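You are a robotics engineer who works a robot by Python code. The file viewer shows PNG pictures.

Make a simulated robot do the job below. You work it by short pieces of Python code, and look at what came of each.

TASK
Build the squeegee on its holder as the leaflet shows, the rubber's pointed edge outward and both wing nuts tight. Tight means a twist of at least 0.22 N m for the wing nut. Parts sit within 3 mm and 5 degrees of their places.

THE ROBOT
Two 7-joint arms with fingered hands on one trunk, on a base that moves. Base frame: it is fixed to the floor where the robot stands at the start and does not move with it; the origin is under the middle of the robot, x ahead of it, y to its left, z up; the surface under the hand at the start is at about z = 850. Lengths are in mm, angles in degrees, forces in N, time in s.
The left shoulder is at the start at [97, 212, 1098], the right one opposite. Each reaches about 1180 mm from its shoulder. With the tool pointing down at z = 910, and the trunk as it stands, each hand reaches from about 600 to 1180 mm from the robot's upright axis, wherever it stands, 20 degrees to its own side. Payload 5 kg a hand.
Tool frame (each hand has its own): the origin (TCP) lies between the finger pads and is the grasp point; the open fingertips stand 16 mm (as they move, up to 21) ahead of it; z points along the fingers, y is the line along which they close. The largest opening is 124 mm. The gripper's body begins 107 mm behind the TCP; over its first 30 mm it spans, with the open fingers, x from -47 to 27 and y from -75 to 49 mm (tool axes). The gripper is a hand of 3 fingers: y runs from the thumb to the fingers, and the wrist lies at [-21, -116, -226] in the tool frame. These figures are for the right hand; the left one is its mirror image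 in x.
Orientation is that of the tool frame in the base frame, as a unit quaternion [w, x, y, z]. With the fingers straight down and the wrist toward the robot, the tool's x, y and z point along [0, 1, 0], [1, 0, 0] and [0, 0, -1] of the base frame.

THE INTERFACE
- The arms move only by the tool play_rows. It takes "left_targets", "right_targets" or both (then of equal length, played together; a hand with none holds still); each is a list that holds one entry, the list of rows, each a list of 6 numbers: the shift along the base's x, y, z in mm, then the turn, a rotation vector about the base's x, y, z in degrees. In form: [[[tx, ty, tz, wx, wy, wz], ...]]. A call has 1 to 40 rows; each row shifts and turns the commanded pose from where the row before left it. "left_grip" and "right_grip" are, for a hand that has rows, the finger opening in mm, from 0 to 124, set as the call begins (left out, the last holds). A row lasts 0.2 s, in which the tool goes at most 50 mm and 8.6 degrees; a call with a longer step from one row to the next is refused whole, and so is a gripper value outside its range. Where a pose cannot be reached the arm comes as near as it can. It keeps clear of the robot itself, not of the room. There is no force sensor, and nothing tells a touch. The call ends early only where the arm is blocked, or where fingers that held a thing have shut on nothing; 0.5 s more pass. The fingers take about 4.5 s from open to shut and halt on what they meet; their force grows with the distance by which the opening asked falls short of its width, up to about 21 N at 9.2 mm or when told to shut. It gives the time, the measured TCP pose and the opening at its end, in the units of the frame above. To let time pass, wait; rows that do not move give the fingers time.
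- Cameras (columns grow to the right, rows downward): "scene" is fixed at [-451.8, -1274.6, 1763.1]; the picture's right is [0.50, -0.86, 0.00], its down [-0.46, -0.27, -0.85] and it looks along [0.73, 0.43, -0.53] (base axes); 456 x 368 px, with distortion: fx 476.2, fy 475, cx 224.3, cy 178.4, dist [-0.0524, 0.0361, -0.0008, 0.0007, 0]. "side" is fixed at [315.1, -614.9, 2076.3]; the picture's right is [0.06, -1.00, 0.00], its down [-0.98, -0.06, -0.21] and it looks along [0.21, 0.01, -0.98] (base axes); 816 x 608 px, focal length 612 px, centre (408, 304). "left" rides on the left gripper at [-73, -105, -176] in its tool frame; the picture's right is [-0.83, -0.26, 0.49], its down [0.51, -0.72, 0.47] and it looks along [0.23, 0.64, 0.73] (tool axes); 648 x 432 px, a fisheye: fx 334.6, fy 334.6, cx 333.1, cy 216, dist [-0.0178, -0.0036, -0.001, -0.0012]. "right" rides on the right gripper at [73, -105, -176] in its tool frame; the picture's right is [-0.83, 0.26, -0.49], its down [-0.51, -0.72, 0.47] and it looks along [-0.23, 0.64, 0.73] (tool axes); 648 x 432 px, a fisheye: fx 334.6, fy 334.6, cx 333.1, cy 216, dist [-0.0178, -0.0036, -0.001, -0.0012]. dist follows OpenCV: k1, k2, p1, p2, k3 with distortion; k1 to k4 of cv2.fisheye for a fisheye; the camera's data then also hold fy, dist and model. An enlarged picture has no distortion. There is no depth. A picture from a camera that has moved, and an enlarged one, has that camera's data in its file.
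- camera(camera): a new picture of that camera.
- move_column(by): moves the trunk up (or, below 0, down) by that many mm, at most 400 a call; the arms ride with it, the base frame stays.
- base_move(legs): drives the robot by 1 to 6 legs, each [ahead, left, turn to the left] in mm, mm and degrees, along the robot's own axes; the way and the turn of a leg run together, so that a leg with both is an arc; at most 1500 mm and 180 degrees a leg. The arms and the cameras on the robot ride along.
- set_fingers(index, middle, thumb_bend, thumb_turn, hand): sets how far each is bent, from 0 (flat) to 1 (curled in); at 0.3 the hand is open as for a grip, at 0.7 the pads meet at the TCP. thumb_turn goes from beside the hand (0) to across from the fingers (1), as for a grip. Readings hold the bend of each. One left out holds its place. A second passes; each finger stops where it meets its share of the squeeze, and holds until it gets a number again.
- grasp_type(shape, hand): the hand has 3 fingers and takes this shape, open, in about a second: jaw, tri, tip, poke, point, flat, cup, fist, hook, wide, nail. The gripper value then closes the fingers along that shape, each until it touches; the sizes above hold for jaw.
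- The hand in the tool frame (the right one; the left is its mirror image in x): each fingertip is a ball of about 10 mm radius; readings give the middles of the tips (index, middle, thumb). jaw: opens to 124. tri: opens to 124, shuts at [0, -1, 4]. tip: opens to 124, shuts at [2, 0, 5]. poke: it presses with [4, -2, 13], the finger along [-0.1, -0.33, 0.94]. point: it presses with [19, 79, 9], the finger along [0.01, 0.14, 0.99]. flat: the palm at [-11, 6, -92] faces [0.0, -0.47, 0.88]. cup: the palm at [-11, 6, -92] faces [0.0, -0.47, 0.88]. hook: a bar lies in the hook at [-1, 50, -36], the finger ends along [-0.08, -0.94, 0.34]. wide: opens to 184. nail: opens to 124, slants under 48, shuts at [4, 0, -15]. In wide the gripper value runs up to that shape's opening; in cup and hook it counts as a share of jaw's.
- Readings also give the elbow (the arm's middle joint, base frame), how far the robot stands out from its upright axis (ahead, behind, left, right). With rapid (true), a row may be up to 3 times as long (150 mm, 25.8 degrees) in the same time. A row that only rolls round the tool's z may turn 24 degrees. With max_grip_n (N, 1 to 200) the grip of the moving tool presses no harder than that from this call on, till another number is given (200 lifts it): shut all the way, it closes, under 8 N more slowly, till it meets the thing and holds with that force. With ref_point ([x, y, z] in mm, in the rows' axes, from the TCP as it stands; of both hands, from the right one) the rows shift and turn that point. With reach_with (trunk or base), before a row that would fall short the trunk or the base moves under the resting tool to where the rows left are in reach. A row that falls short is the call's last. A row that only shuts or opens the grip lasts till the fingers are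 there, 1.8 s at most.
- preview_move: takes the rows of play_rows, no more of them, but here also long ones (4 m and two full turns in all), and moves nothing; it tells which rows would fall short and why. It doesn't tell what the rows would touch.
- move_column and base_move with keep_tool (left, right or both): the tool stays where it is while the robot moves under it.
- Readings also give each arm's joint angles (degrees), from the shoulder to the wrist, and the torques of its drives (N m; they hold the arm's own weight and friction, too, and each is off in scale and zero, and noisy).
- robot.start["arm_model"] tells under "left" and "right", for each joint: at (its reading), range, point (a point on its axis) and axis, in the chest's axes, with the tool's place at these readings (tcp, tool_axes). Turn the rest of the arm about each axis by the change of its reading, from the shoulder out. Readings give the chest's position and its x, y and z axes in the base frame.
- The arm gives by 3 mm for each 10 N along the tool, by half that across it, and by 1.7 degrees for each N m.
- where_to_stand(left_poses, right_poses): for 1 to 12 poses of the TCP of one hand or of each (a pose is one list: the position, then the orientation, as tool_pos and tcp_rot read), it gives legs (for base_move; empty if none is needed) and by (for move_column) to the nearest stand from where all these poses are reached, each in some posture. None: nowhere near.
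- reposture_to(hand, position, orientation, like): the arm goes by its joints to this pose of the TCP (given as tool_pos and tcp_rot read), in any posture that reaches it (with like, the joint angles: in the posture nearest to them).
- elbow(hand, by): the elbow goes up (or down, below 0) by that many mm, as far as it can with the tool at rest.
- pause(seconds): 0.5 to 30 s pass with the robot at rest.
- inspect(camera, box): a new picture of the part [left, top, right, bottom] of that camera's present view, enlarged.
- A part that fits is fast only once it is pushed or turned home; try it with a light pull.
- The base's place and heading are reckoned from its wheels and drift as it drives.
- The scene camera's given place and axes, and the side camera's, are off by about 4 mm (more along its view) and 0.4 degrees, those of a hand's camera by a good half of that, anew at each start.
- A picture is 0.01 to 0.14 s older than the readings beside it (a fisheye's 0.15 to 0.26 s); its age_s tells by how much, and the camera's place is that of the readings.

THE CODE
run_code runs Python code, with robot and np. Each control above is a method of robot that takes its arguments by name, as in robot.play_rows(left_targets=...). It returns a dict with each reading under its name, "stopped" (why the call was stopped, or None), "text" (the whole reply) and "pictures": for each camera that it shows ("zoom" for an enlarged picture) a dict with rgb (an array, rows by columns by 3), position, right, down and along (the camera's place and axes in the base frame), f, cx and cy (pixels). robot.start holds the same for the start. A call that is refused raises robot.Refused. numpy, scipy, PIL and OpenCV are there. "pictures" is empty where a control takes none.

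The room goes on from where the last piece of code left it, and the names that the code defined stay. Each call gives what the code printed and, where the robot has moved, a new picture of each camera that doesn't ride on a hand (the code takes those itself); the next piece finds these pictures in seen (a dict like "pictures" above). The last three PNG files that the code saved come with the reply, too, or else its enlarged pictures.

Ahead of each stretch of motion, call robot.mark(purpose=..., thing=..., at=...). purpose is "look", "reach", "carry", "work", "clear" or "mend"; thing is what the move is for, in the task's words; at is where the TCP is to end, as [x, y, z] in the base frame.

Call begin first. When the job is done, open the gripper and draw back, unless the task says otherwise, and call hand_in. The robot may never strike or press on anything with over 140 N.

Request:
begin()

```text
The code runs in /workdir/runs/start0.
time: 0.0
left_tool_pos: [785.1, -44.7, 1129.1]
left_tcp_rot: [0.001, 0.707, 0.707, 0.0]
left_finger_gap: 123.4
left_shape: jaw
left_bend: [0.3, 0.3, 0.3, 0.97]
left_fingertips: [[-9.5, 70.8, 3.2], [16.1, 70.9, 5.3], [0.0, -72.5, 2.1]]
left_joint angles: [119.3, 13.9, -48.5, 95.9, 46.3, -115.2, 55.7]
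left_joint torques: [36.91, 0.46, 11.41, 5.61, -0.93, 0.77, 0.03]
left_elbow: [565.9, 301.4, 1071.9]
right_tool_pos: [448.3, -530.9, 1129.9]
right_tcp_rot: [0.0, 0.707, 0.708, 0.0]
right_finger_gap: 124.0
right_shape: jaw
right_bend: [0.3, 0.3, 0.3, 0.97]
right_fingertips: [[8.5, 71.0, 3.8], [-16.3, 71.6, 4.9], [-0.3, -72.3, 2.6]]
right_joint angles: [13.7, 76.2, 73.0, 125.4, 91.9, -104.9, 22.9]
right_joint torques: [7.49, 31.31, 13.82, -3.16, -0.55, 1.26, 0.43]
right_elbow: [77.8, -685.0, 1019.7]
trunk travel left (down, up): [-287.0, 276.0]
robot x, y, heading: [0.0, 1.4, -0.2]
stands out: [881.0, 296.0, 388.0, 763.0]
chest position: [78.8, 0.6, 1109.8]
chest axes: [[0.8135, 0.0, -0.5816], [0.0, 1.0, 0.0], [0.5816, 0.0, 0.8135]]
at 0 s; pictures: scene, side
```

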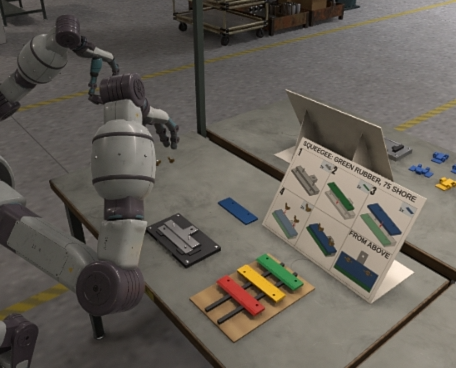

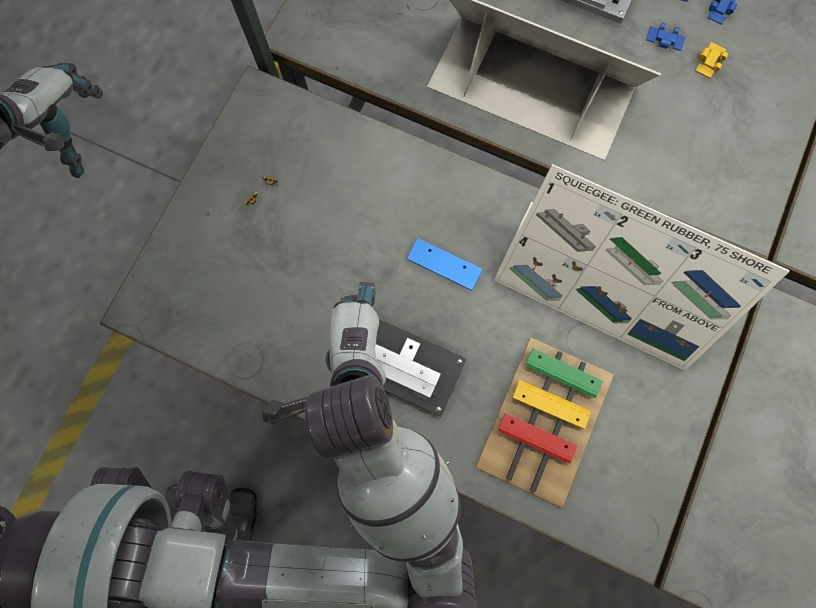

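```python
from PIL import Image
import json
print(robot.start.keys())
print(robot.start['arm_model'])
for k,p in robot.start['pictures'].items():
    print(k,{a:b for a,b in p.items() if a!='rgb'})
r=robot.inspect(camera='side',box=[490,155,800,380])
z=r['pictures']['zoom']; print(z['rgb'].shape,{a:b for a,b in z.items() if a!='rgb'})
Image.fromarray(z['rgb']).save('a.png')
r=robot.inspect(camera='scene',box=[255,135,435,305])
Image.fromarray(r['pictures']['zoom']['rgb']).save('b.png')
r=robot.inspect(camera='scene',box=[135,190,265,280])
Image.fromarray(r['pictures']['zoom']['rgb']).save('c.png')
```

```text
dict_keys(['stopped', 'text', 'time', 'left_tool_pos', 'left_tcp_rot', 'left_finger_gap', 'left_shape', 'left_bend', 'left_fingertips', 'left_joint angles', 'left_joint torques', 'left_elbow', 'right_tool_pos', 'right_tcp_rot', 'right_finger_gap', 'right_shape', 'right_bend', 'right_fingertips', 'right_joint angles', 'right_joint torques', 'right_elbow', 'trunk travel left (down, up)', 'robot x, y, heading', 'stands out', 'chest position', 'chest axes', 'pictures', 'arm_model'])
{'left': {'at': [119.25, 13.94, -48.51, 95.93, 46.32, -115.17, 55.74], 'range': [[-66.0, 170.0], [-23.0, 147.0], [-147.0, 147.0], [2.0, 144.0], [-164.0, 164.0], [-115.0, 115.0], [-172.0, 172.0]], 'point': [[20.0, 127.9, 0.0], [20.0, 211.7, 0.0], [141.5, 246.3, 68.1], [419.1, 300.9, 250.8], [413.0, 201.1, 356.9], [337.1, -23.5, 541.2], [389.5, -23.5, 524.7]], 'axis': [[0.0, -1.0, 0.0], [-0.4887, 0.0, 0.8725], [-0.8468, -0.2409, -0.4743], [0.5053, -0.643, -0.5755], [0.2529, 0.748, -0.6137], [-0.2477, -0.5631, -0.7884], [-0.954, -0.0001, 0.2998]], 'slides': [False, False, False, False, False, False, False], 'tcp': [562.4, -44.9, 425.1], 'tool_axes': [[-0.0001, 1.0, -0.0001], [0.8135, 0.0001, 0.5815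], [0.5815, 0.0, -0.8135]]}, 'right': {'at': [13.65, 76.15, 72.95, 125.43, 91.88, -104.94, 22.93], 'range': [[-66.0, 170.0], [-23.0, 147.0], [-147.0, 147.0], [2.0, 144.0], [-164.0, 164.0], [-115.0, 115.0], [-172.0, 172.0]], 'point': [[20.0, -128.0, 0.0], [20.0, -211.7, 0.0], [28.1, -351.1, -33.4], [49.4, -684.5, -76.4], [55.3, -664.4, 67.9], [61.6, -551.4, 346.0], [114.1, -551.4, 329.6]], 'axis': [[0.0, -1.0, 0.0], [-0.9717, 0.0, -0.2361], [0.0565, -0.9709, -0.2326], [-0.9962, -0.0702, 0.0509], [0.0208, 0.3765, 0.9262], [0.1167, -0.921, 0.3717], [0.954, -0.0001, -0.2997]], 'slides': [False, False, False, False, False, False, False], 'tcp': [286.9, -530.1, 229.9], 'tool_axes': [[0.0, 1.0, -0.0001], [0.8135, 0.0, 0.5816], [0.5816, -0.0001, -0.8135]]}}
scene {'position': array([ -451.8, -1274.6,  1763.1]), 'right': array([ 0.5033, -0.8641,  0.    ]), 'down': array([-0.4587, -0.2672, -0.8474]), 'along': array([ 0.7323,  0.4265, -0.5309]), 'f': 476.2, 'cx': 224.3, 'cy': 178.4, 'fy': 475.0, 'dist': array([-0.0524,  0.0361, -0.0008,  0.0007,  0.    ]), 'model': 'radial', 'age_s': 0.046}
right {'position': array([ 342.6, -456.4, 1304.9]), 'right': array([ 0.2617, -0.8299,  0.4928]), 'down': array([-0.7222, -0.507 , -0.4705]), 'along': array([ 0.6403, -0.2327, -0.732 ]), 'f': 334.6, 'cx': 333.1, 'cy': 216.0, 'fy': 334.6, 'dist': array([-0.0178, -0.0036, -0.001 , -0.0012]), 'model': 'fisheye', 'age_s': 0.201}
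left {'position': array([ 681.2, -118.1, 1304.4]), 'right': array([-0.2609, -0.8298, -0.4934]), 'down': array([-0.7223,  0.5069, -0.4705]), 'along': array([ 0.6404,  0.2336, -0.7316]), 'f': 334.6, 'cx': 333.1, 'cy': 216.0, 'fy': 334.6, 'dist': array([-0.0178, -0.0036, -0.001 , -0.0012]), 'model': 'fisheye', 'age_s': 0.201}
side {'position': array([ 315.1, -614.9, 2076.3]), 'right': array([ 0.0617, -0.9981,  0.    ]), 'down': array([-0.9755, -0.0603, -0.2114]), 'along': array([ 0.211 ,  0.013 , -0.9774]), 'f': 611.7, 'cx': 408.0, 'cy': 304.0, 'age_s': 0.034}
(608, 816, 3) {'position': array([ 315.1, -614.9, 2076.3]), 'right': array([ 0.0617, -0.9981,  0.    ]), 'down': array([-0.9755, -0.0603, -0.2114]), 'along': array([ 0.211 ,  0.013 , -0.9774]), 'f': 1610.1, 'cx': -215.8, 'cy': 400.1, 'age_s': 0.034}
at 0 s; pictures: a.png, b.png, c.png
```

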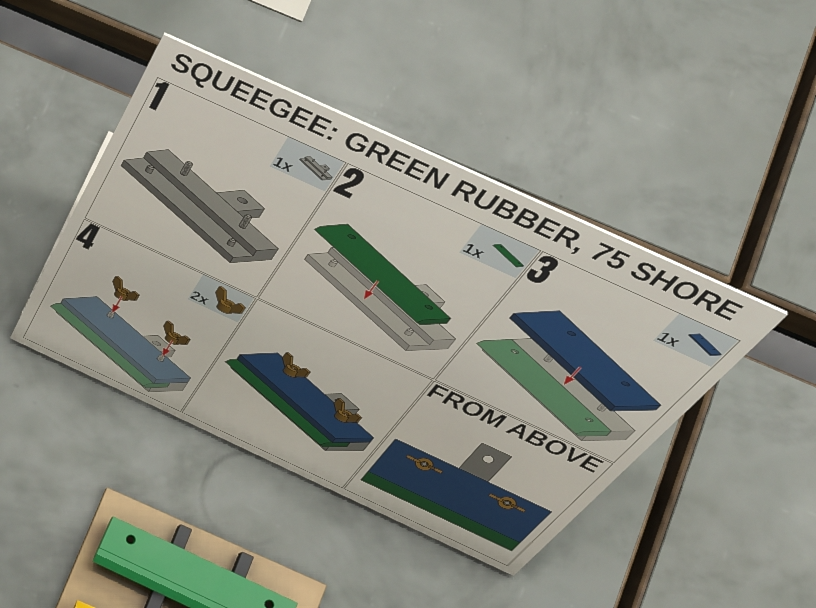

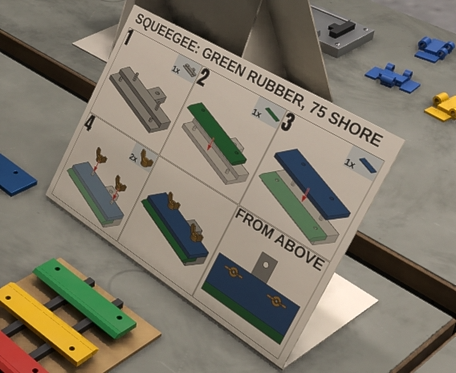

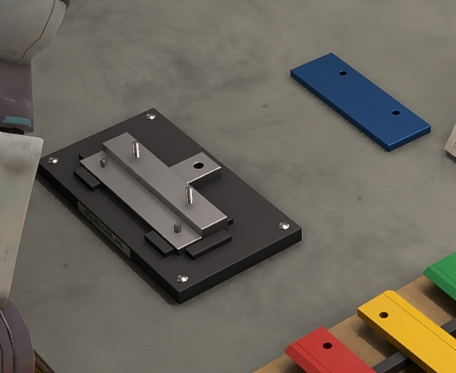

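```python
def zoom(cam,box,fn=None):
    r=robot.inspect(camera=cam,box=list(box))
    z=r['pictures']['zoom']
    if fn: Image.fromarray(z['rgb']).save(fn)
    return z
z1=zoom('side',[590,215,700,297],'a.png')
z2=zoom('side',[650,255,760,337],'b.png')
z3=zoom('side',[565,265,710,373],'c.png')
```

```text
at 0 s; pictures: a.png, b.png, c.png
```

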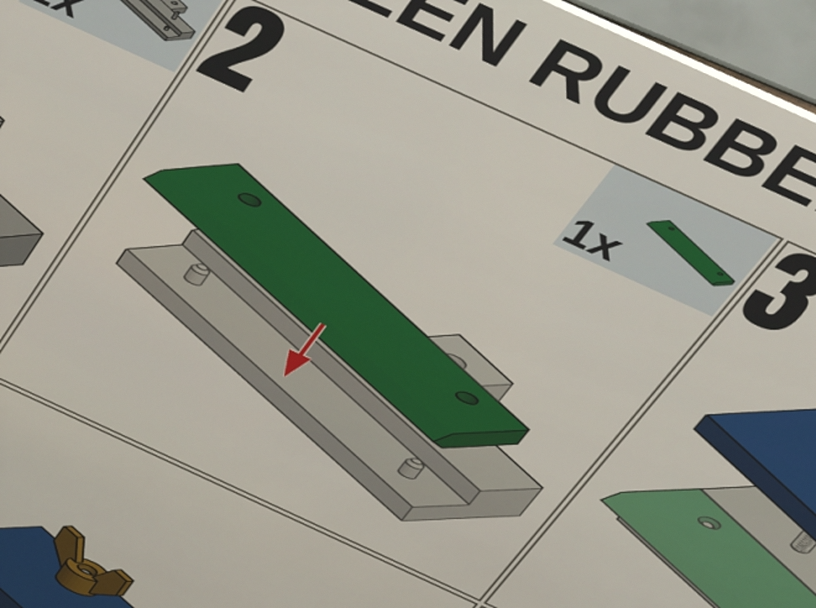

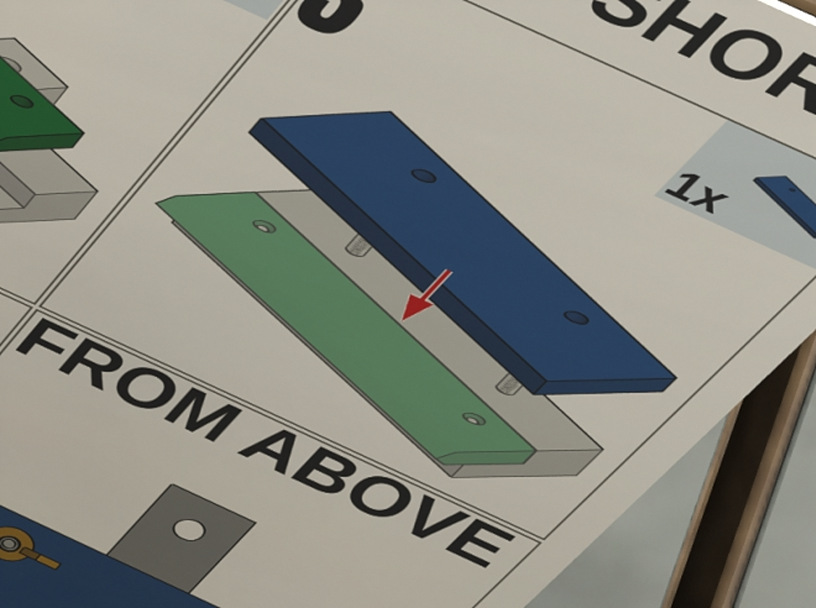

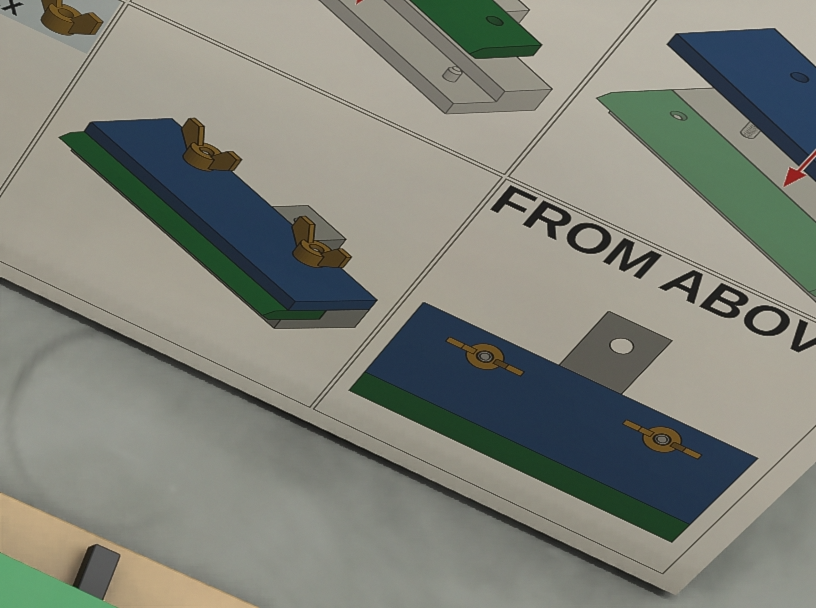

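```python
zR=zoom('side',[495,325,631,427],'a.png')
zH=zoom('side',[350,318,486,420],'b.png')
zP=zoom('side',[380,215,516,317],'c.png')
```

```text
at 0 s; pictures: a.png, b.png, c.png
```

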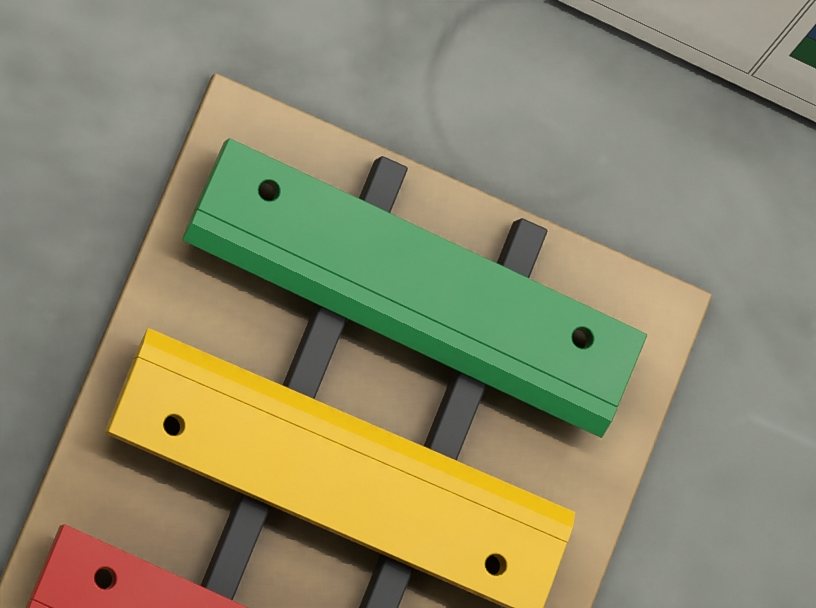

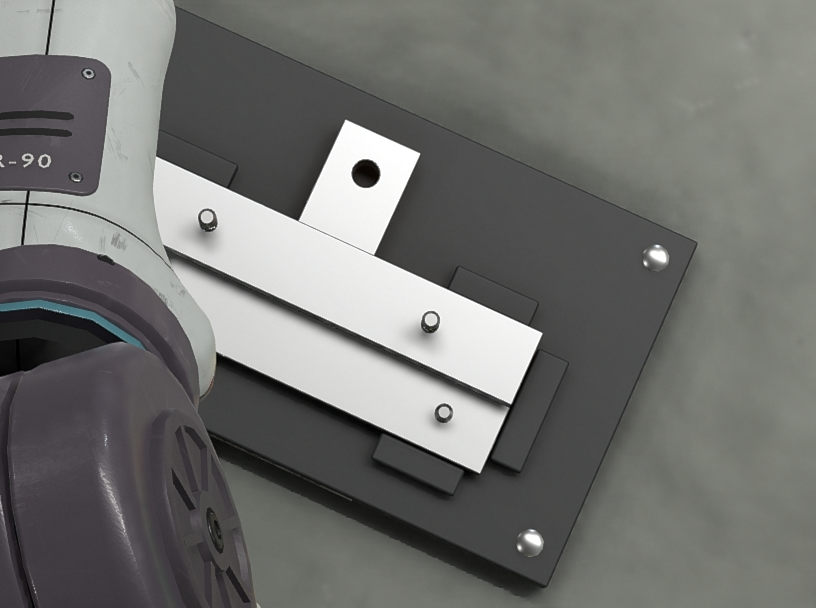

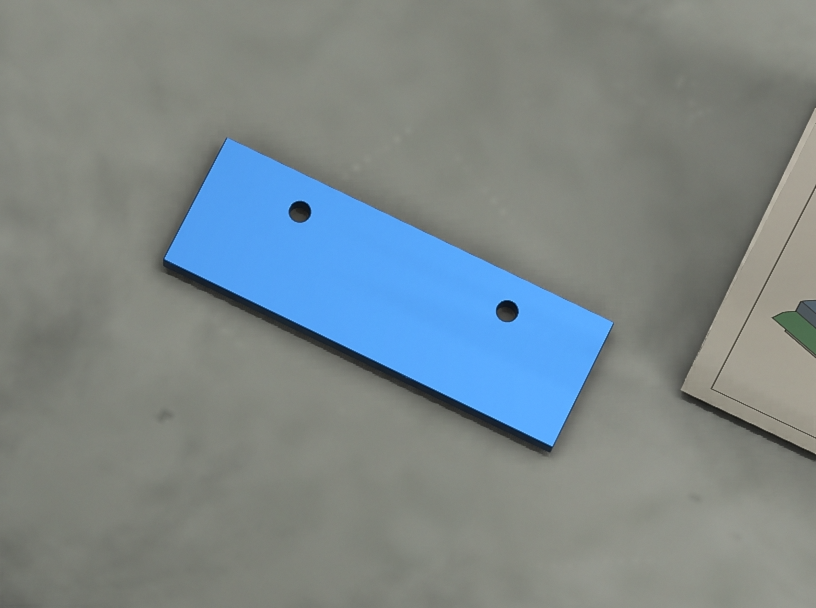

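```python
zN=zoom('side',[220,160,302,221],'a.png')
pl=robot.camera(camera='left')['pictures']['left']; Image.fromarray(pl['rgb']).save('b.png')
pr=robot.camera(camera='right')['pictures']['right']; Image.fromarray(pr['rgb']).save('c.png')
```

```text
at 0 s; pictures: a.png, b.png, c.png
```

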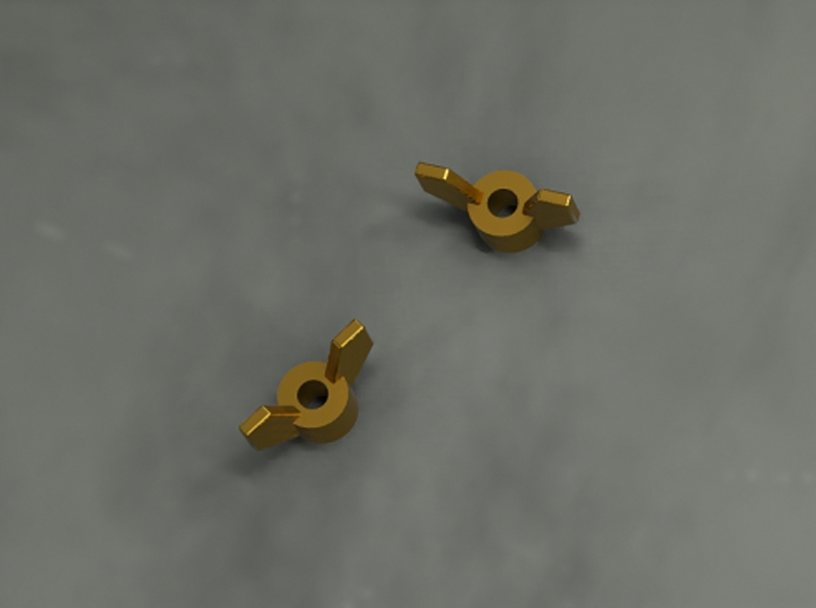

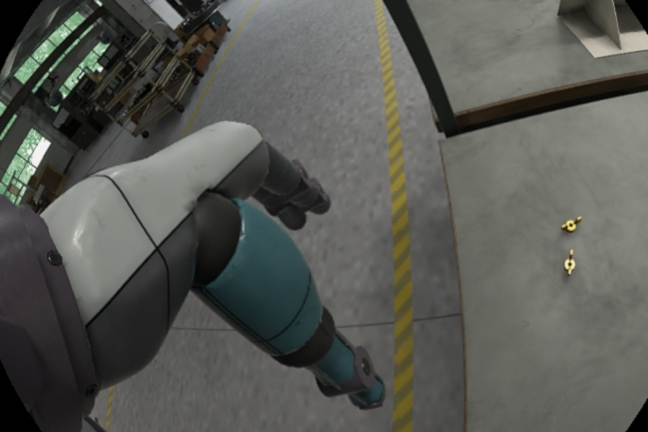

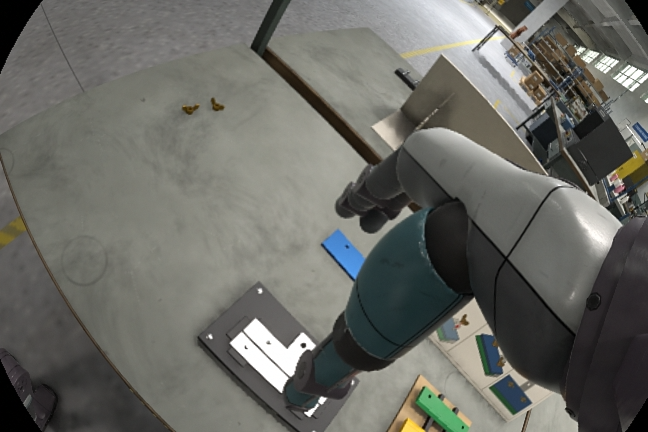

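```python
import cv2
from scipy.spatial.transform import Rotation as Rot
from scipy.optimize import least_squares
def up(z,fn,s=2):
    im=Image.fromarray(z['rgb']); im=im.resize((im.width*s,im.height*s),Image.LANCZOS); im.save(fn)
sH=zoom('scene',[144,208,222,271]); up(sH,'a.png')
sR=zoom('scene',[238,245,314,306]); up(sR,'b.png')
sP=zoom('scene',[200,180,276,241]); up(sP,'c.png')
for z in (sH,sR,sP): print(z['rgb'].shape,z['f'],z['cx'],z['cy'], z.keys())
```

```text
(373, 456, 3) 2772.6 469.5 -171.7 dict_keys(['position', 'right', 'down', 'along', 'f', 'cx', 'cy', 'age_s', 'rgb'])
(373, 456, 3) 2842.5 -82.0 -397.5 dict_keys(['position', 'right', 'down', 'along', 'f', 'cx', 'cy', 'age_s', 'rgb'])
(373, 456, 3) 2851.8 145.7 -6.8 dict_keys(['position', 'right', 'down', 'along', 'f', 'cx', 'cy', 'age_s', 'rgb'])
at 0 s; pictures: a.png, b.png, c.png
```

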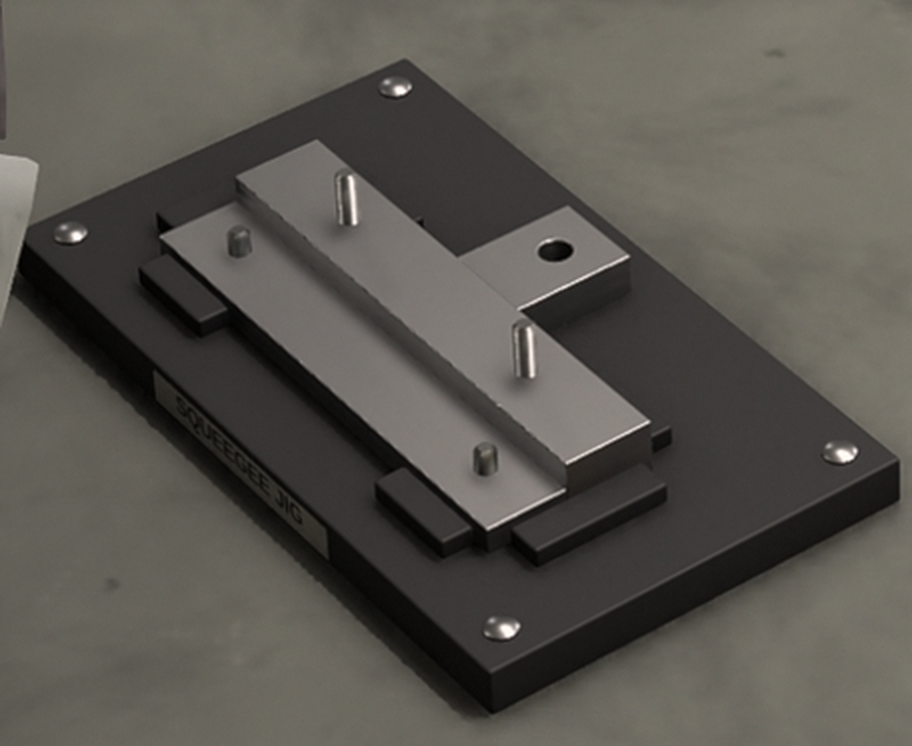

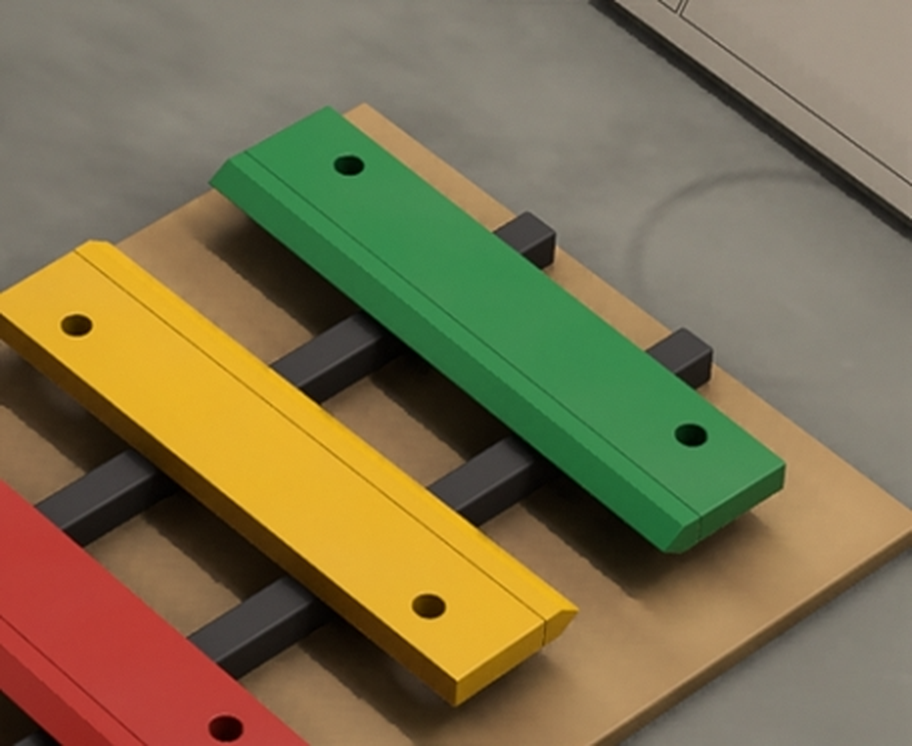

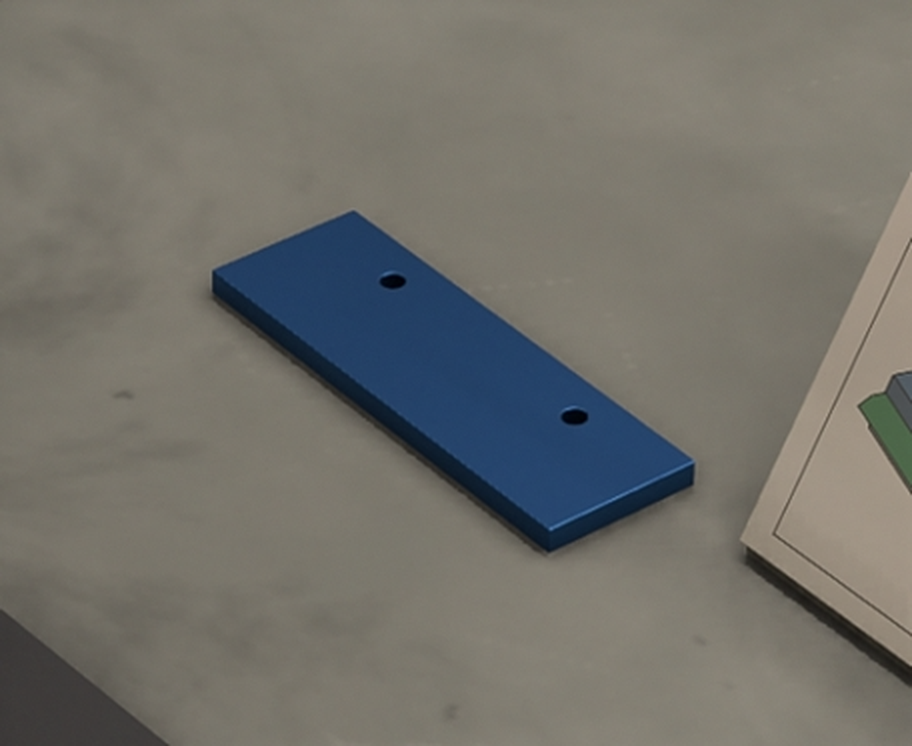

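```python
rH=zoom('right',[190,275,370,432],'a.png')
rN=zoom('right',[165,80,243,132],'b.png')
lN=zoom('left',[520,205,625,285],'c.png')
for z in (rH,rN,lN): print({a:b for a,b in z.items() if a!='rgb'})
```

```text
{'position': array([ 342.6, -456.4, 1304.9]), 'right': array([ 0.2617, -0.8299,  0.4928]), 'down': array([-0.7222, -0.507 , -0.4705]), 'along': array([ 0.6403, -0.2327, -0.732 ]), 'f': 950.5, 'cx': 523.4, 'cy': -156.6, 'age_s': 0.201}
{'position': array([ 342.6, -456.4, 1304.9]), 'right': array([ 0.2617, -0.8299,  0.4928]), 'down': array([-0.7222, -0.507 , -0.4705]), 'along': array([ 0.6403, -0.2327, -0.732 ]), 'f': 2089.9, 'cx': 1238.9, 'cy': 1100.7, 'age_s': 0.201}
{'position': array([ 681.2, -118.1, 1304.4]), 'right': array([-0.2609, -0.8298, -0.4934]), 'down': array([-0.7223,  0.5069, -0.4705]), 'along': array([ 0.6404,  0.2336, -0.7316]), 'f': 1028.0, 'cx': -647.7, 'cy': 194.6, 'age_s': 0.201}
at 0 s; pictures: a.png, b.png, c.png
```

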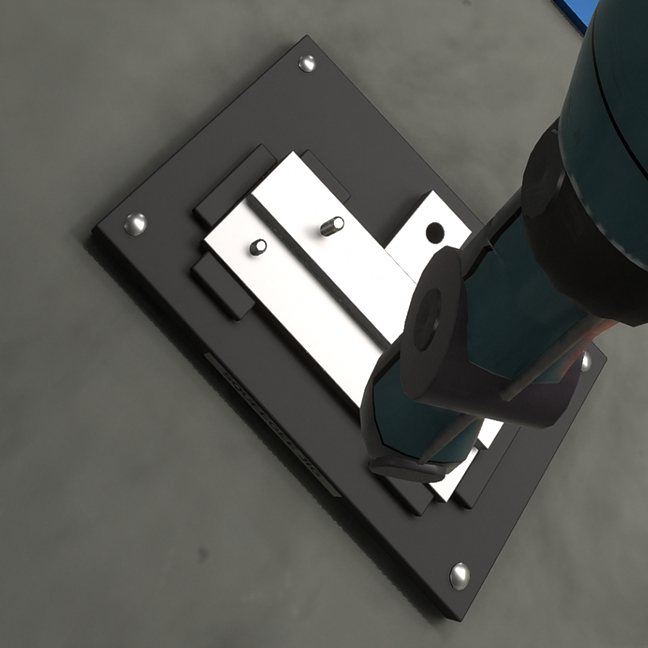

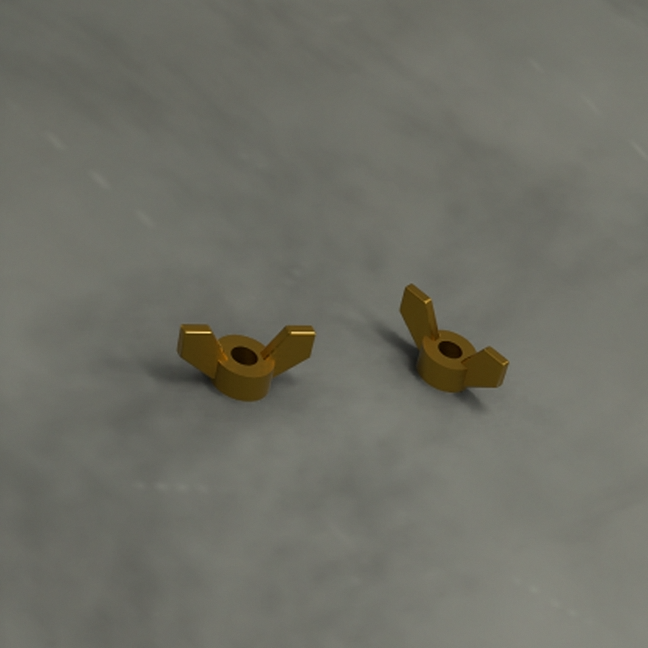

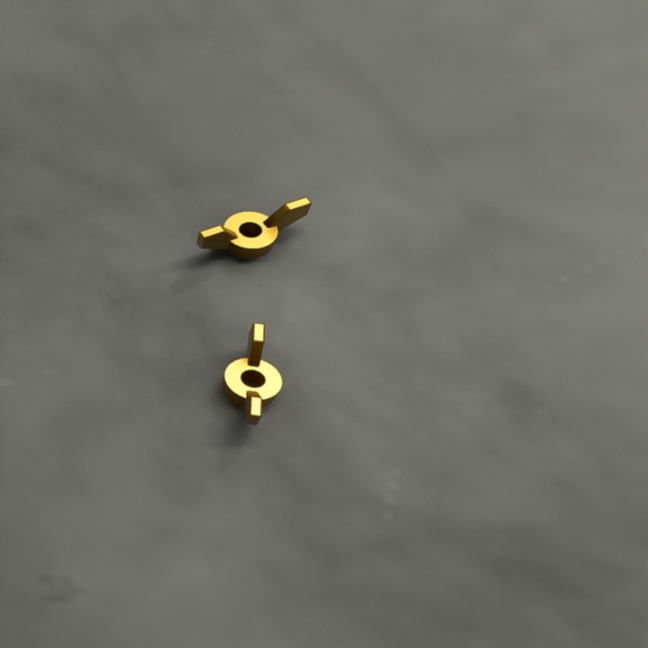

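```python
np.set_printoptions(precision=2,suppress=True,linewidth=150)
def ray(z,u,v,s=1):
    u=u/s; v=v/s
    d=z['along']+z['right']*(u-z['cx'])/z['f']+z['down']*(v-z['cy'])/z['f']
    return np.array(z['position'],float), d/np.linalg.norm(d)
def proj(z,P):
    P=np.atleast_2d(P)-z['position']
    w=P@z['along']
    return np.stack([z['cx']+z['f']*(P@z['right'])/w, z['cy']+z['f']*(P@z['down'])/w],-1)
def tri(*rays):
    A=np.zeros((3,3));b=np.zeros(3)
    for o,d in rays:
        M=np.eye(3)-np.outer(d,d);A+=M;b+=M@o
    P=np.linalg.solve(A,b)
    return P,[round(float(np.linalg.norm(np.cross(P-o,d))),2) for o,d in rays]
def atz(r,z):
    o,d=r; return o+d*(z-o[2])/d[2]
obs={
'studL_top':[(zH,207.5,215.5,1),(sH,345,174,2),(rH,338,222,1)],
'studR_top':[(zH,431,318.5,1),(sH,524,324,2)],
'pinR_top':[(zH,444,411,1),(sH,485,447,2)],
'pinL_top':[(sH,238,230,2),(rH,261,245,1)],
'tabhole':[(zH,366,173.5,1),(sH,555,249.5,2),(rH,435,233,1)],
'tabL':[(zH,345.5,120,1),(sH,568,206,2),(rH,432,190,1)],
'tabR':[(zH,420,154,1),(sH,629,257,2)],
'bodyBR':[(zH,542,333,1),(sH,650,422,2)],
'bodyFR':[(zH,479,473,1),(sH,488,530,2),(rH,447,502,1)],
'bodyBL':[(sH,318,140,2),(rH,294,152,1)],
'bodyFL':[(sH,160,234,2),(rH,205,239,1)],
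'rivFR':[(zH,530,543,1),(sH,501,628,2),(rH,460,575,1)],
'rivBR':[(zH,655.5,257.5,1),(sH,840,452,2)],
'rivFL':[(sH,70,233,2),(rH,135,224,1)],
'rivBL':[(sH,395,87,2),(rH,307,63,1)],
'jigFR':[(zH,546,585,1),(sH,493,675,2),(rH,460,616,1)],
'jigBR':[(zH,697,242,1),(sH,900,461,2)],
'gholeL':[(zR,269,190,1),(sR,349,165,2)],
'gholeR':[(zR,583,337.5,1),(sR,691,434.5,2)],
'gBL':[(zR,229,138,1),(sR,330,106,2)],
'gBR':[(zR,647,335,1),(sR,785,463,2)],
'gtipL':[(zR,184,239,1),(sR,209,182,2)],
'gtipR':[(zR,602,437,1),(sR,665,552,2)],
'boardBL':[(zR,215,73,1),(sR,363,102,2)],
'pholeL':[(zP,300,211.5,1),(sP,392.5,280,2)],
'pholeR':[(zP,507.5,311,1),(sP,574,415,2)],
'pBL':[(zP,227,137.5,1),(sP,354,210,2)],
'pBR':[(zP,613,323,1),(sP,694,462,2)],
'pFR':[(zP,552,447,1),(sP,550,530,2)],
'pFL':[(zP,164,259,1),(sP,212,272,2)],
'nutA':[(zN,313,394.5,1),(rN,244,355,1),(lN,253,378,1)],
'nutB':[(zN,503,203,1),(rN,450,349,1),(lN,251,230,1)],
}
P0={}
for k,v in obs.items():
    P,e=tri(*[ray(*o) for o in v]); P0[k]=P; print(k,P,e)
for a,b in [('studL_top','studR_top'),('pinL_top','pinR_top'),('gholeL','gholeR'),('pholeL','pholeR'),('pBL','pBR'),('pBL','pFL'),('gBL','gBR'),('gBL','gtipL'),('bodyBL','bodyBR')]:
    d=P0[b]-P0[a]; print(a,b,np.linalg.norm(d),np.degrees(np.arctan2(d[1],d[0])))
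```

```text
studL_top [ 466.52 -563.41  886.07] [4.94, 3.23, 5.29]
studR_top [ 440.37 -634.27  880.11] [0.09, 0.09]
pinR_top [ 411.96 -640.68  863.44] [0.06, 0.06]
pinL_top [ 446.94 -543.05  871.43] [2.95, 2.95]
tabhole [ 486.11 -614.44  868.35] [4.99, 3.1, 5.02]
tabL [ 503.99 -606.51  867.44] [4.94, 2.97, 4.97]
tabR [ 497.56 -627.83  859.93] [0.02, 0.02]
bodyBR [ 439.59 -671.7   864.56] [0.1, 0.1]
bodyFR [ 389.97 -658.07  864.6 ] [5.35, 3.27, 5.28]
bodyBL [ 487.47 -539.43  873.04] [2.89, 2.89]
bodyFL [ 441.63 -521.26  864.99] [2.93, 2.93]
rivFR [ 368.77 -676.02  857.45] [5.02, 3.31, 5.11]
rivBR [ 468.91 -709.35  849.42] [0.09, 0.09]
rivFL [ 438.06 -493.34  856.44] [2.66, 2.66]
rivBL [ 534.34 -530.36  857.28] [2.84, 2.84]
jigFR [ 356.01 -682.01  855.02] [4.77, 3.12, 4.94]
jigBR [ 475.22 -723.23  847.78] [0.07, 0.07]
gholeL [ 486.16 -868.    860.15] [0.2, 0.2]
gholeR [ 443.33 -972.77  860.91] [0.31, 0.31]
gBL [ 503.1  -854.57  859.65] [0.41, 0.41]
gBR [ 445.54 -994.09  860.88] [0.43, 0.43]
gtipL [ 468.32 -840.47  856.32] [0.01, 0.01]
gtipR [ 411.39 -980.41  856.56] [0.47, 0.47]
boardBL [ 527.86 -852.67  841.56] [0.11, 0.11]
pholeL [ 699.44 -637.2   841.53] [0.17, 0.17]
pholeR [ 667.25 -711.8   842.63] [0.16, 0.16]
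pBL [ 725.49 -609.88  840.59] [0.15, 0.15]
pBR [ 665.44 -749.05  841.93] [0.05, 0.05]
pFR [ 619.53 -729.58  841.91] [0.08, 0.08]
pFL [ 679.45 -590.18  839.84] [0.33, 0.33]
nutA [ 781.74 -259.71  856.59] [5.88, 4.58, 2.98]
nutB [ 827.23 -295.22  857.05] [5.76, 4.68, 2.72]
studL_top studR_top 75.75855722808092 -110.25558834552352
pinL_top pinR_top 104.021404111938 -109.71257951335622
gholeL gholeR 113.19491472046172 -112.23384772232693
pholeL pholeR 81.2526125429365 -113.3387463646224
pBL pBR 151.58192250358545 -113.33958008242875
pBL pFL 50.08397991031441 156.8404372271383
gBL gBR 150.93888676273983 -112.41943432376664
gBL gtipL 37.67207424007226 157.9433620040213
bodyBL bodyBR 140.92524281127172 -109.89976096742727
at 0 s; pictures: none, as the robot has not moved
```

```python
f1=zoom('side',[0,50,175,180],'a.png')
f2=zoom('scene',[120,85,200,165]); up(f2,'b.png')
f3=zoom('right',[325,160,415,250],'c.png')
```

```text
at 0 s; pictures: a.png, b.png, c.png
```

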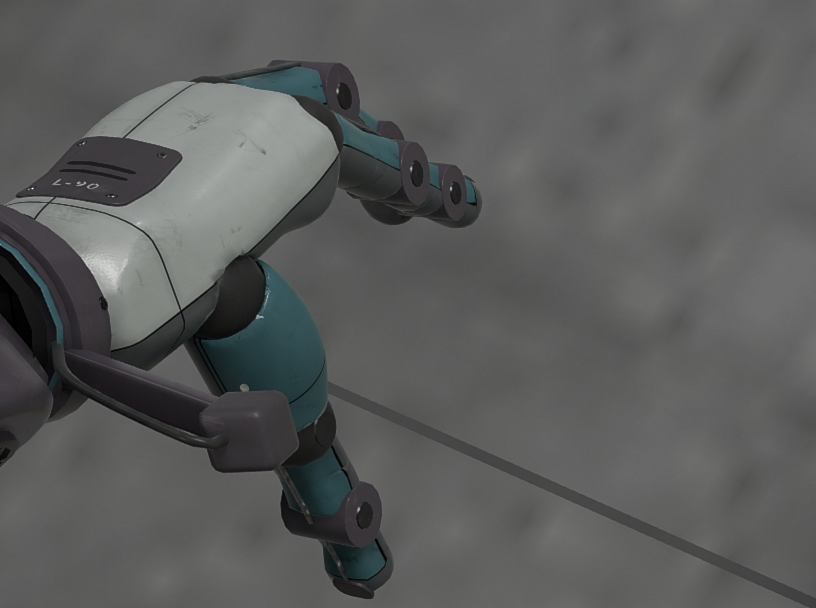

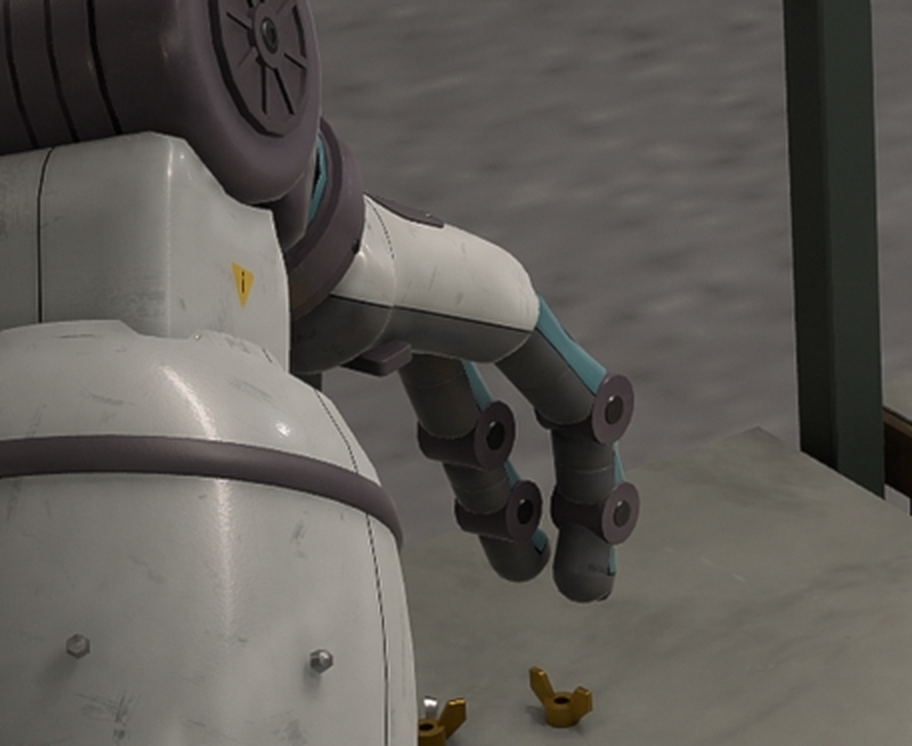

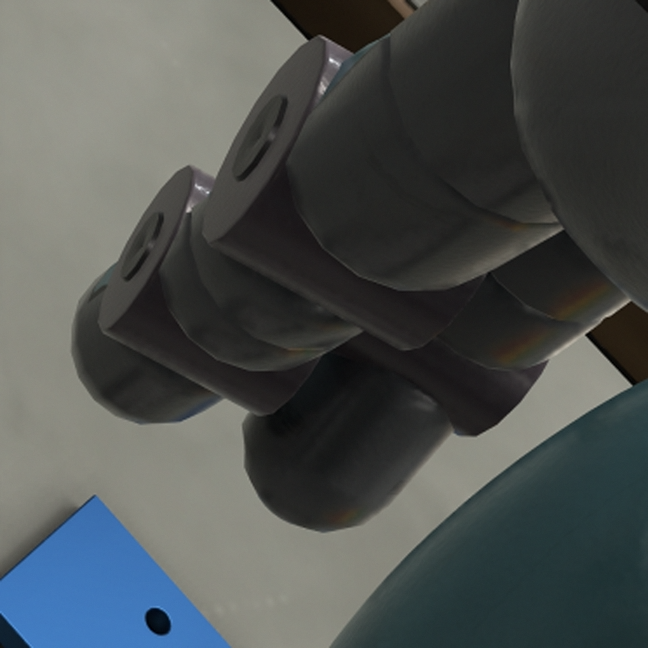

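```python
for z,n in [(zH,'side'),(zR,'side'),(zP,'side'),(zN,'side'),(sH,'scene'),(sR,'scene'),(sP,'scene'),(rH,'right'),(rN,'right'),(lN,'left'),(f2,'scene'),(f3,'right'),(f1,'side')]: z['cam']=n
def zoom(cam,box,fn=None):
    r=robot.inspect(camera=cam,box=[int(round(b)) for b in box])
    z=r['pictures']['zoom']; z['cam']=cam
    if fn: Image.fromarray(z['rgb']).save(fn)
    return z
obs['nutB'].append((f2,560,703,2))
obs['pBL'].append((f3,95,495,1)); obs['pholeL'].append((f3,158.5,621,1))
CAMS=['side','scene','right','left']
SIG={'side':[3,3,6,.3,.3,.3],'scene':[3,3,6,.3,.3,.3],'right':[1.8,1.8,3,.18,.18,.18],'left':[1.8,1.8,3,.18,.18,.18]}
COR={c:np.zeros(6) for c in CAMS}
def cz(z,cor=None):
    c=(cor or COR)[z['cam']]
    R=np.stack([z['right'],z['down'],z['along']],1)
    U,_,Vt=np.linalg.svd(R); R=U@Vt
    R2=R@Rot.from_rotvec(np.radians(c[3:])).as_matrix()
    o=dict(z); o['position']=z['position']+R@c[:3]; o['right'],o['down'],o['along']=R2.T
    return o
def BA(obs,extra=None,verbose=True):
    keys=list(obs)
    x0=np.concatenate([np.concatenate([COR[c] for c in CAMS])]+[tri(*[ray(cz(o[0]),*o[1:]) for o in obs[k]])[0] for k in keys])
    pics={id(o[0]):o[0] for v in obs.values() for o in v}
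    def unpack(x):
        return {c:x[6*i:6*i+6] for i,c in enumerate(CAMS)},{k:x[24+3*i:27+3*i] for i,k in enumerate(keys)}
    def res(x):
        cor,P=unpack(x); r=[cor[c]/SIG[c] for c in CAMS]
        cp={i:cz(z,cor) for i,z in pics.items()}
        for k in keys:
            for z,u,v,s in obs[k]:
                c=cp[id(z)]; d=(P[k]-c['position'])@c['along']
                sg=np.hypot(1.0/s,0.2*c['f']/d)
                r.append((proj(c,P[k])[0]-[u/s,v/s])/sg)
        if extra: r.append(np.array(extra(P)))
        return np.concatenate(r)
    s=least_squares(res,x0,loss='soft_l1',f_scale=2)
    cor,P=unpack(s.x)
    C=np.linalg.inv(s.jac.T@s.jac); sd=np.sqrt(np.diag(C)); sc,sp=unpack(sd)
    if verbose:
        print('cost',s.cost,len(s.fun)-len(x0))
        for c in CAMS: print(c,cor[c],sc[c])
        for k in keys: print(k,P[k],sp[k],tri(*[ray(cz(o[0],cor),*o[1:]) for o in obs[k]])[1])
    return cor,P
def ex(P):
    r=[]
    for g in [('pBL','pBR','pFR','pFL','pholeL','pholeR'),('gholeL','gholeR','gBL','gBR'),('rivFR','rivBR','rivFL','rivBL'),('nutA','nutB'),('studL_top','studR_top'),('pinL_top','pinR_top'),('bodyBR','bodyBL'),('bodyFR','bodyFL')]:
        m=np.mean([P[k][2] for k in g]); r+=[(P[k][2]-m)/0.15 for k in g]
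    return r
COR,P1=BA(obs,ex)
for a,b in [('studL_top','studR_top'),('pinL_top','pinR_top'),('gholeL','gholeR'),('pholeL','pholeR'),('pBL','pBR'),('pBL','pFL'),('gBL','gBR'),('gBL','gtipL'),('bodyBL','bodyBR'),('bodyFL','bodyFR'),('rivFL','rivFR'),('rivBL','rivBR'),('bodyBL','bodyFL')]:
    d=P1[b]-P1[a]; print(a,b,np.linalg.norm(d[:2]).round(2),np.degrees(np.arctan2(d[1],d[0])).round(2))
```

```text
cost 13.895274956575541 78
side [ 1.71  1.76  1.95 -0.04  0.3  -0.01] [2.61 2.7  3.18 0.14 0.14 0.12]
scene [3.1  0.53 1.12 0.23 0.06 0.2 ] [2.76 2.5  4.71 0.1  0.1  0.13]
right [-0.32 -1.72 -1.12 -0.08  0.17  0.07] [1.4  1.64 2.25 0.13 0.13 0.11]
left [ 0.08  0.91 -0.4  -0.06  0.01  0.05] [1.7  1.61 2.64 0.17 0.17 0.17]
studL_top [ 465.87 -567.37  892.59] [1.84 1.72 2.68] [0.28, 0.29, 0.02]
studR_top [ 437.11 -641.94  892.63] [1.86 1.8  2.68] [0.11, 0.11]
pinR_top [ 408.89 -648.35  876.39] [1.87 1.81 2.71] [0.06, 0.06]
pinL_top [ 449.07 -543.9   876.39] [1.86 1.72 2.71] [0.01, 0.01]
tabhole [ 485.59 -618.22  874.15] [1.88 1.8  2.75] [0.15, 0.07, 0.17]
tabL [ 503.33 -610.4   873.44] [1.89 1.8  2.77] [0.08, 0.19, 0.22]
tabR [ 493.45 -635.85  873.28] [1.91 1.84 2.78] [0.02, 0.02]
bodyBR [ 436.11 -679.1   877.57] [1.89 1.87 2.73] [0.02, 0.02]
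bodyFR [ 389.94 -661.52  869.85] [1.87 1.84 2.71] [0.39, 0.17, 0.32]
bodyBL [ 489.72 -540.37  877.61] [1.89 1.74 2.73] [0.12, 0.12]
bodyFL [ 443.92 -522.08  869.91] [1.86 1.71 2.72] [0.01, 0.01]
rivFR [ 368.86 -679.33  862.33] [1.88 1.87 2.73] [0.1, 0.2, 0.28]
rivBR [ 465.14 -716.35  862.32] [1.94 1.96 2.74] [0.01, 0.01]
rivFL [ 440.09 -494.51  862.32] [1.85 1.71 2.74] [0.22, 0.22]
rivBL [ 536.31 -531.64  862.31] [1.96 1.78 2.74] [0.22, 0.22]
jigFR [ 356.16 -685.32  860.  ] [1.9  1.88 2.72] [0.45, 0.0, 0.45]
jigBR [ 471.37 -730.09  860.63] [1.95 2.   2.81] [0.03, 0.03]
gholeL [ 482.24 -873.34  871.93] [2.03 2.33 2.78] [0.0, 0.0]
gholeR [ 439.82 -977.08  871.95] [2.1  2.59 2.78] [0.1, 0.1]
gBL [ 498.86 -860.16  871.91] [2.03 2.31 2.78] [0.24, 0.24]
gBR [ 441.94 -998.24  871.94] [2.12 2.65 2.78] [0.03, 0.03]
gtipL [ 464.54 -846.04  868.29] [2.01 2.25 2.81] [0.18, 0.18]
gtipR [ 408.06 -984.63  867.82] [2.12 2.6  2.81] [0.01, 0.01]
boardBL [ 523.42 -858.25  853.83] [2.07 2.32 2.89] [0.07, 0.07]
pholeL [ 692.85 -645.62  855.33] [2.16 1.99 2.94] [0.1, 0.13, 0.1]
pholeR [ 661.55 -719.02  855.34] [2.15 2.1  2.94] [0.02, 0.02]
pBL [ 718.13 -618.71  855.27] [2.21 1.97 2.95] [0.14, 0.22, 0.13]
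pBR [ 659.33 -756.01  855.28] [2.17 2.17 2.94] [0.08, 0.08]
pFR [ 613.94 -736.69  855.28] [2.08 2.09 2.94] [0.17, 0.17]
pFL [ 672.36 -599.38  855.25] [2.13 1.92 2.94] [0.08, 0.08]
nutA [ 781.72 -262.8   854.13] [2.45 1.92 3.16] [0.07, 0.05, 0.02]
nutB [ 827.5  -298.42  854.13] [2.59 1.93 3.16] [0.08, 0.26, 0.1, 0.41]
studL_top studR_top 79.93 -111.09
pinL_top pinR_top 111.91 -111.04
gholeL gholeR 112.07 -112.24
pholeL pholeR 79.8 -113.09
pBL pBR 149.36 -113.18
pBL pFL 49.68 157.11
gBL gBR 149.35 -112.4
gBL gtipL 37.11 157.63
bodyBL bodyBR 148.73 -111.13
bodyFL bodyFR 149.53 -111.16
rivFL rivFR 198.07 -111.08
rivBL rivBR 197.94 -111.07
bodyBL bodyFL 49.32 158.22
at 0 s; pictures: none, as the robot has not moved
```

```python
def axes(deg):
    t=np.radians(deg); return np.array([np.cos(t),np.sin(t),0]),np.array([-np.sin(t),np.cos(t),0])
EZ=np.array([0,0,1.])
def rect(z,O,eu,ev,ur,vr,s=10,grid=5,fn=None):
    """picture resampled on plane O+u*eu+v*ev ; u to right, v up"""
    c=cz(z)
    W=int((ur[1]-ur[0])*s);H=int((vr[1]-vr[0])*s)
    uu,vv=np.meshgrid(ur[0]+(np.arange(W)+.5)/s,vr[1]-(np.arange(H)+.5)/s)
    P=O+uu[...,None]*eu+vv[...,None]*ev
    q=proj(c,P.reshape(-1,3)).reshape(H,W,2).astype(np.float32)-0.5
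    im=cv2.remap(np.ascontiguousarray(z['rgb']),q[...,0],q[...,1],cv2.INTER_CUBIC)
    if grid:
        ov=im.copy()
        for u in np.arange(np.ceil(ur[0]/grid)*grid,ur[1],grid):
            x=int((u-ur[0])*s); cv2.line(ov,(x,0),(x,H),(255,0,255),1)
        for v in np.arange(np.ceil(vr[0]/grid)*grid,vr[1],grid):
            y=int((vr[1]-v)*s); cv2.line(ov,(0,y),(W,y),(255,0,255),1)
        im=cv2.addWeighted(im,.7,ov,.3,0)
        for u in np.arange(np.ceil(ur[0]/grid)*grid,ur[1],grid):
            cv2.putText(im,'%g'%u,(int((u-ur[0])*s)+1,H-4),0,.35,(255,255,0),1)
        for v in np.arange(np.ceil(vr[0]/grid)*grid,vr[1],grid):
            cv2.putText(im,'%g'%v,(1,int((vr[1]-v)*s)-2),0,.35,(255,255,0),1)
    if fn: Image.fromarray(im).save(fn)
    return im
ha,hb=axes(-21.1); HO=(P1['studL_top']+P1['studR_top'])/2
for k in ['pinL_top','pinR_top','bodyBL','bodyBR','bodyFL','bodyFR','tabL','tabR','tabhole']:
    d=P1[k]-HO; print(k,np.array([d@ha,d@hb,d[2]]))
ga,gb=axes(-22.3); GO=(P1['gholeL']+P1['gholeR'])/2
for k in ['gBL','gBR','gtipL','gtipR']:
    d=P1[k]-GO; print(k,np.array([d@ga,d@gb,d[2]]))
pa,pb=axes(-23.1); PO=(P1['pholeL']+P1['pholeR'])/2
for k in ['pBL','pBR','pFL','pFR']:
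    d=P1[k]-PO; print(k,np.array([d@pa,d@pb,d[2]]))
print(HO,GO,PO)
i1=rect(sH,HO*[1,1,0]-75*hb,ha,EZ,(-50,25),(850,885),12)
i2=rect(sR,GO*[1,1,0]-75*gb,ga,EZ,(-50,25),(850,880),12)
i3=rect(sP,PO*[1,1,0]-75*pb,pa,EZ,(-50,25),(842,862),12)
Image.fromarray(np.vstack([i1,i2,i3])).save('a.png')
ims=[rect(z,P1[k],-hb,ha,(-7,7),(-7,7),30,grid=1) for z,k in [(zH,'pinR_top'),(zH,'studR_top'),(zR,'gholeL'),(zP,'pholeL')]]
Image.fromarray(np.vstack([np.hstack(ims[:2]),np.hstack(ims[2:])])).save('b.png')
rect(zR,GO,-gb,ga,(-85,85),(-70,40),6,grid=10,fn='c.png');
```

```text
pinL_top [-24.13  55.81 -16.22]
pinR_top [-24.02 -56.1  -16.22]
bodyBL [ 12.53  73.74 -15.01]
bodyBR [ 12.45 -74.99 -15.04]
bodyFL [-36.79  74.32 -22.7 ]
bodyFR [-36.95 -75.21 -22.76]
tabL [ 50.43  13.3  -19.17]
tabR [ 50.37 -14.   -19.34]
tabhole [ 36.69  -0.38 -18.46]
gBL [10.32 74.54 -0.04]
gBR [ 10.05 -74.81  -0.  ]
gtipL [-26.79  74.59  -3.65]
gtipR [-26.45 -75.07  -4.12]
pBL [12.69 74.57 -0.07]
pBR [ 12.47 -74.79  -0.05]
pFL [-36.99  74.39  -0.09]
pFR [-36.86 -74.83  -0.05]
[ 451.49 -604.66  892.61] [ 461.03 -925.21  871.94] [ 677.2  -682.32  855.34]
at 0 s; pictures: a.png, b.png, c.png
```

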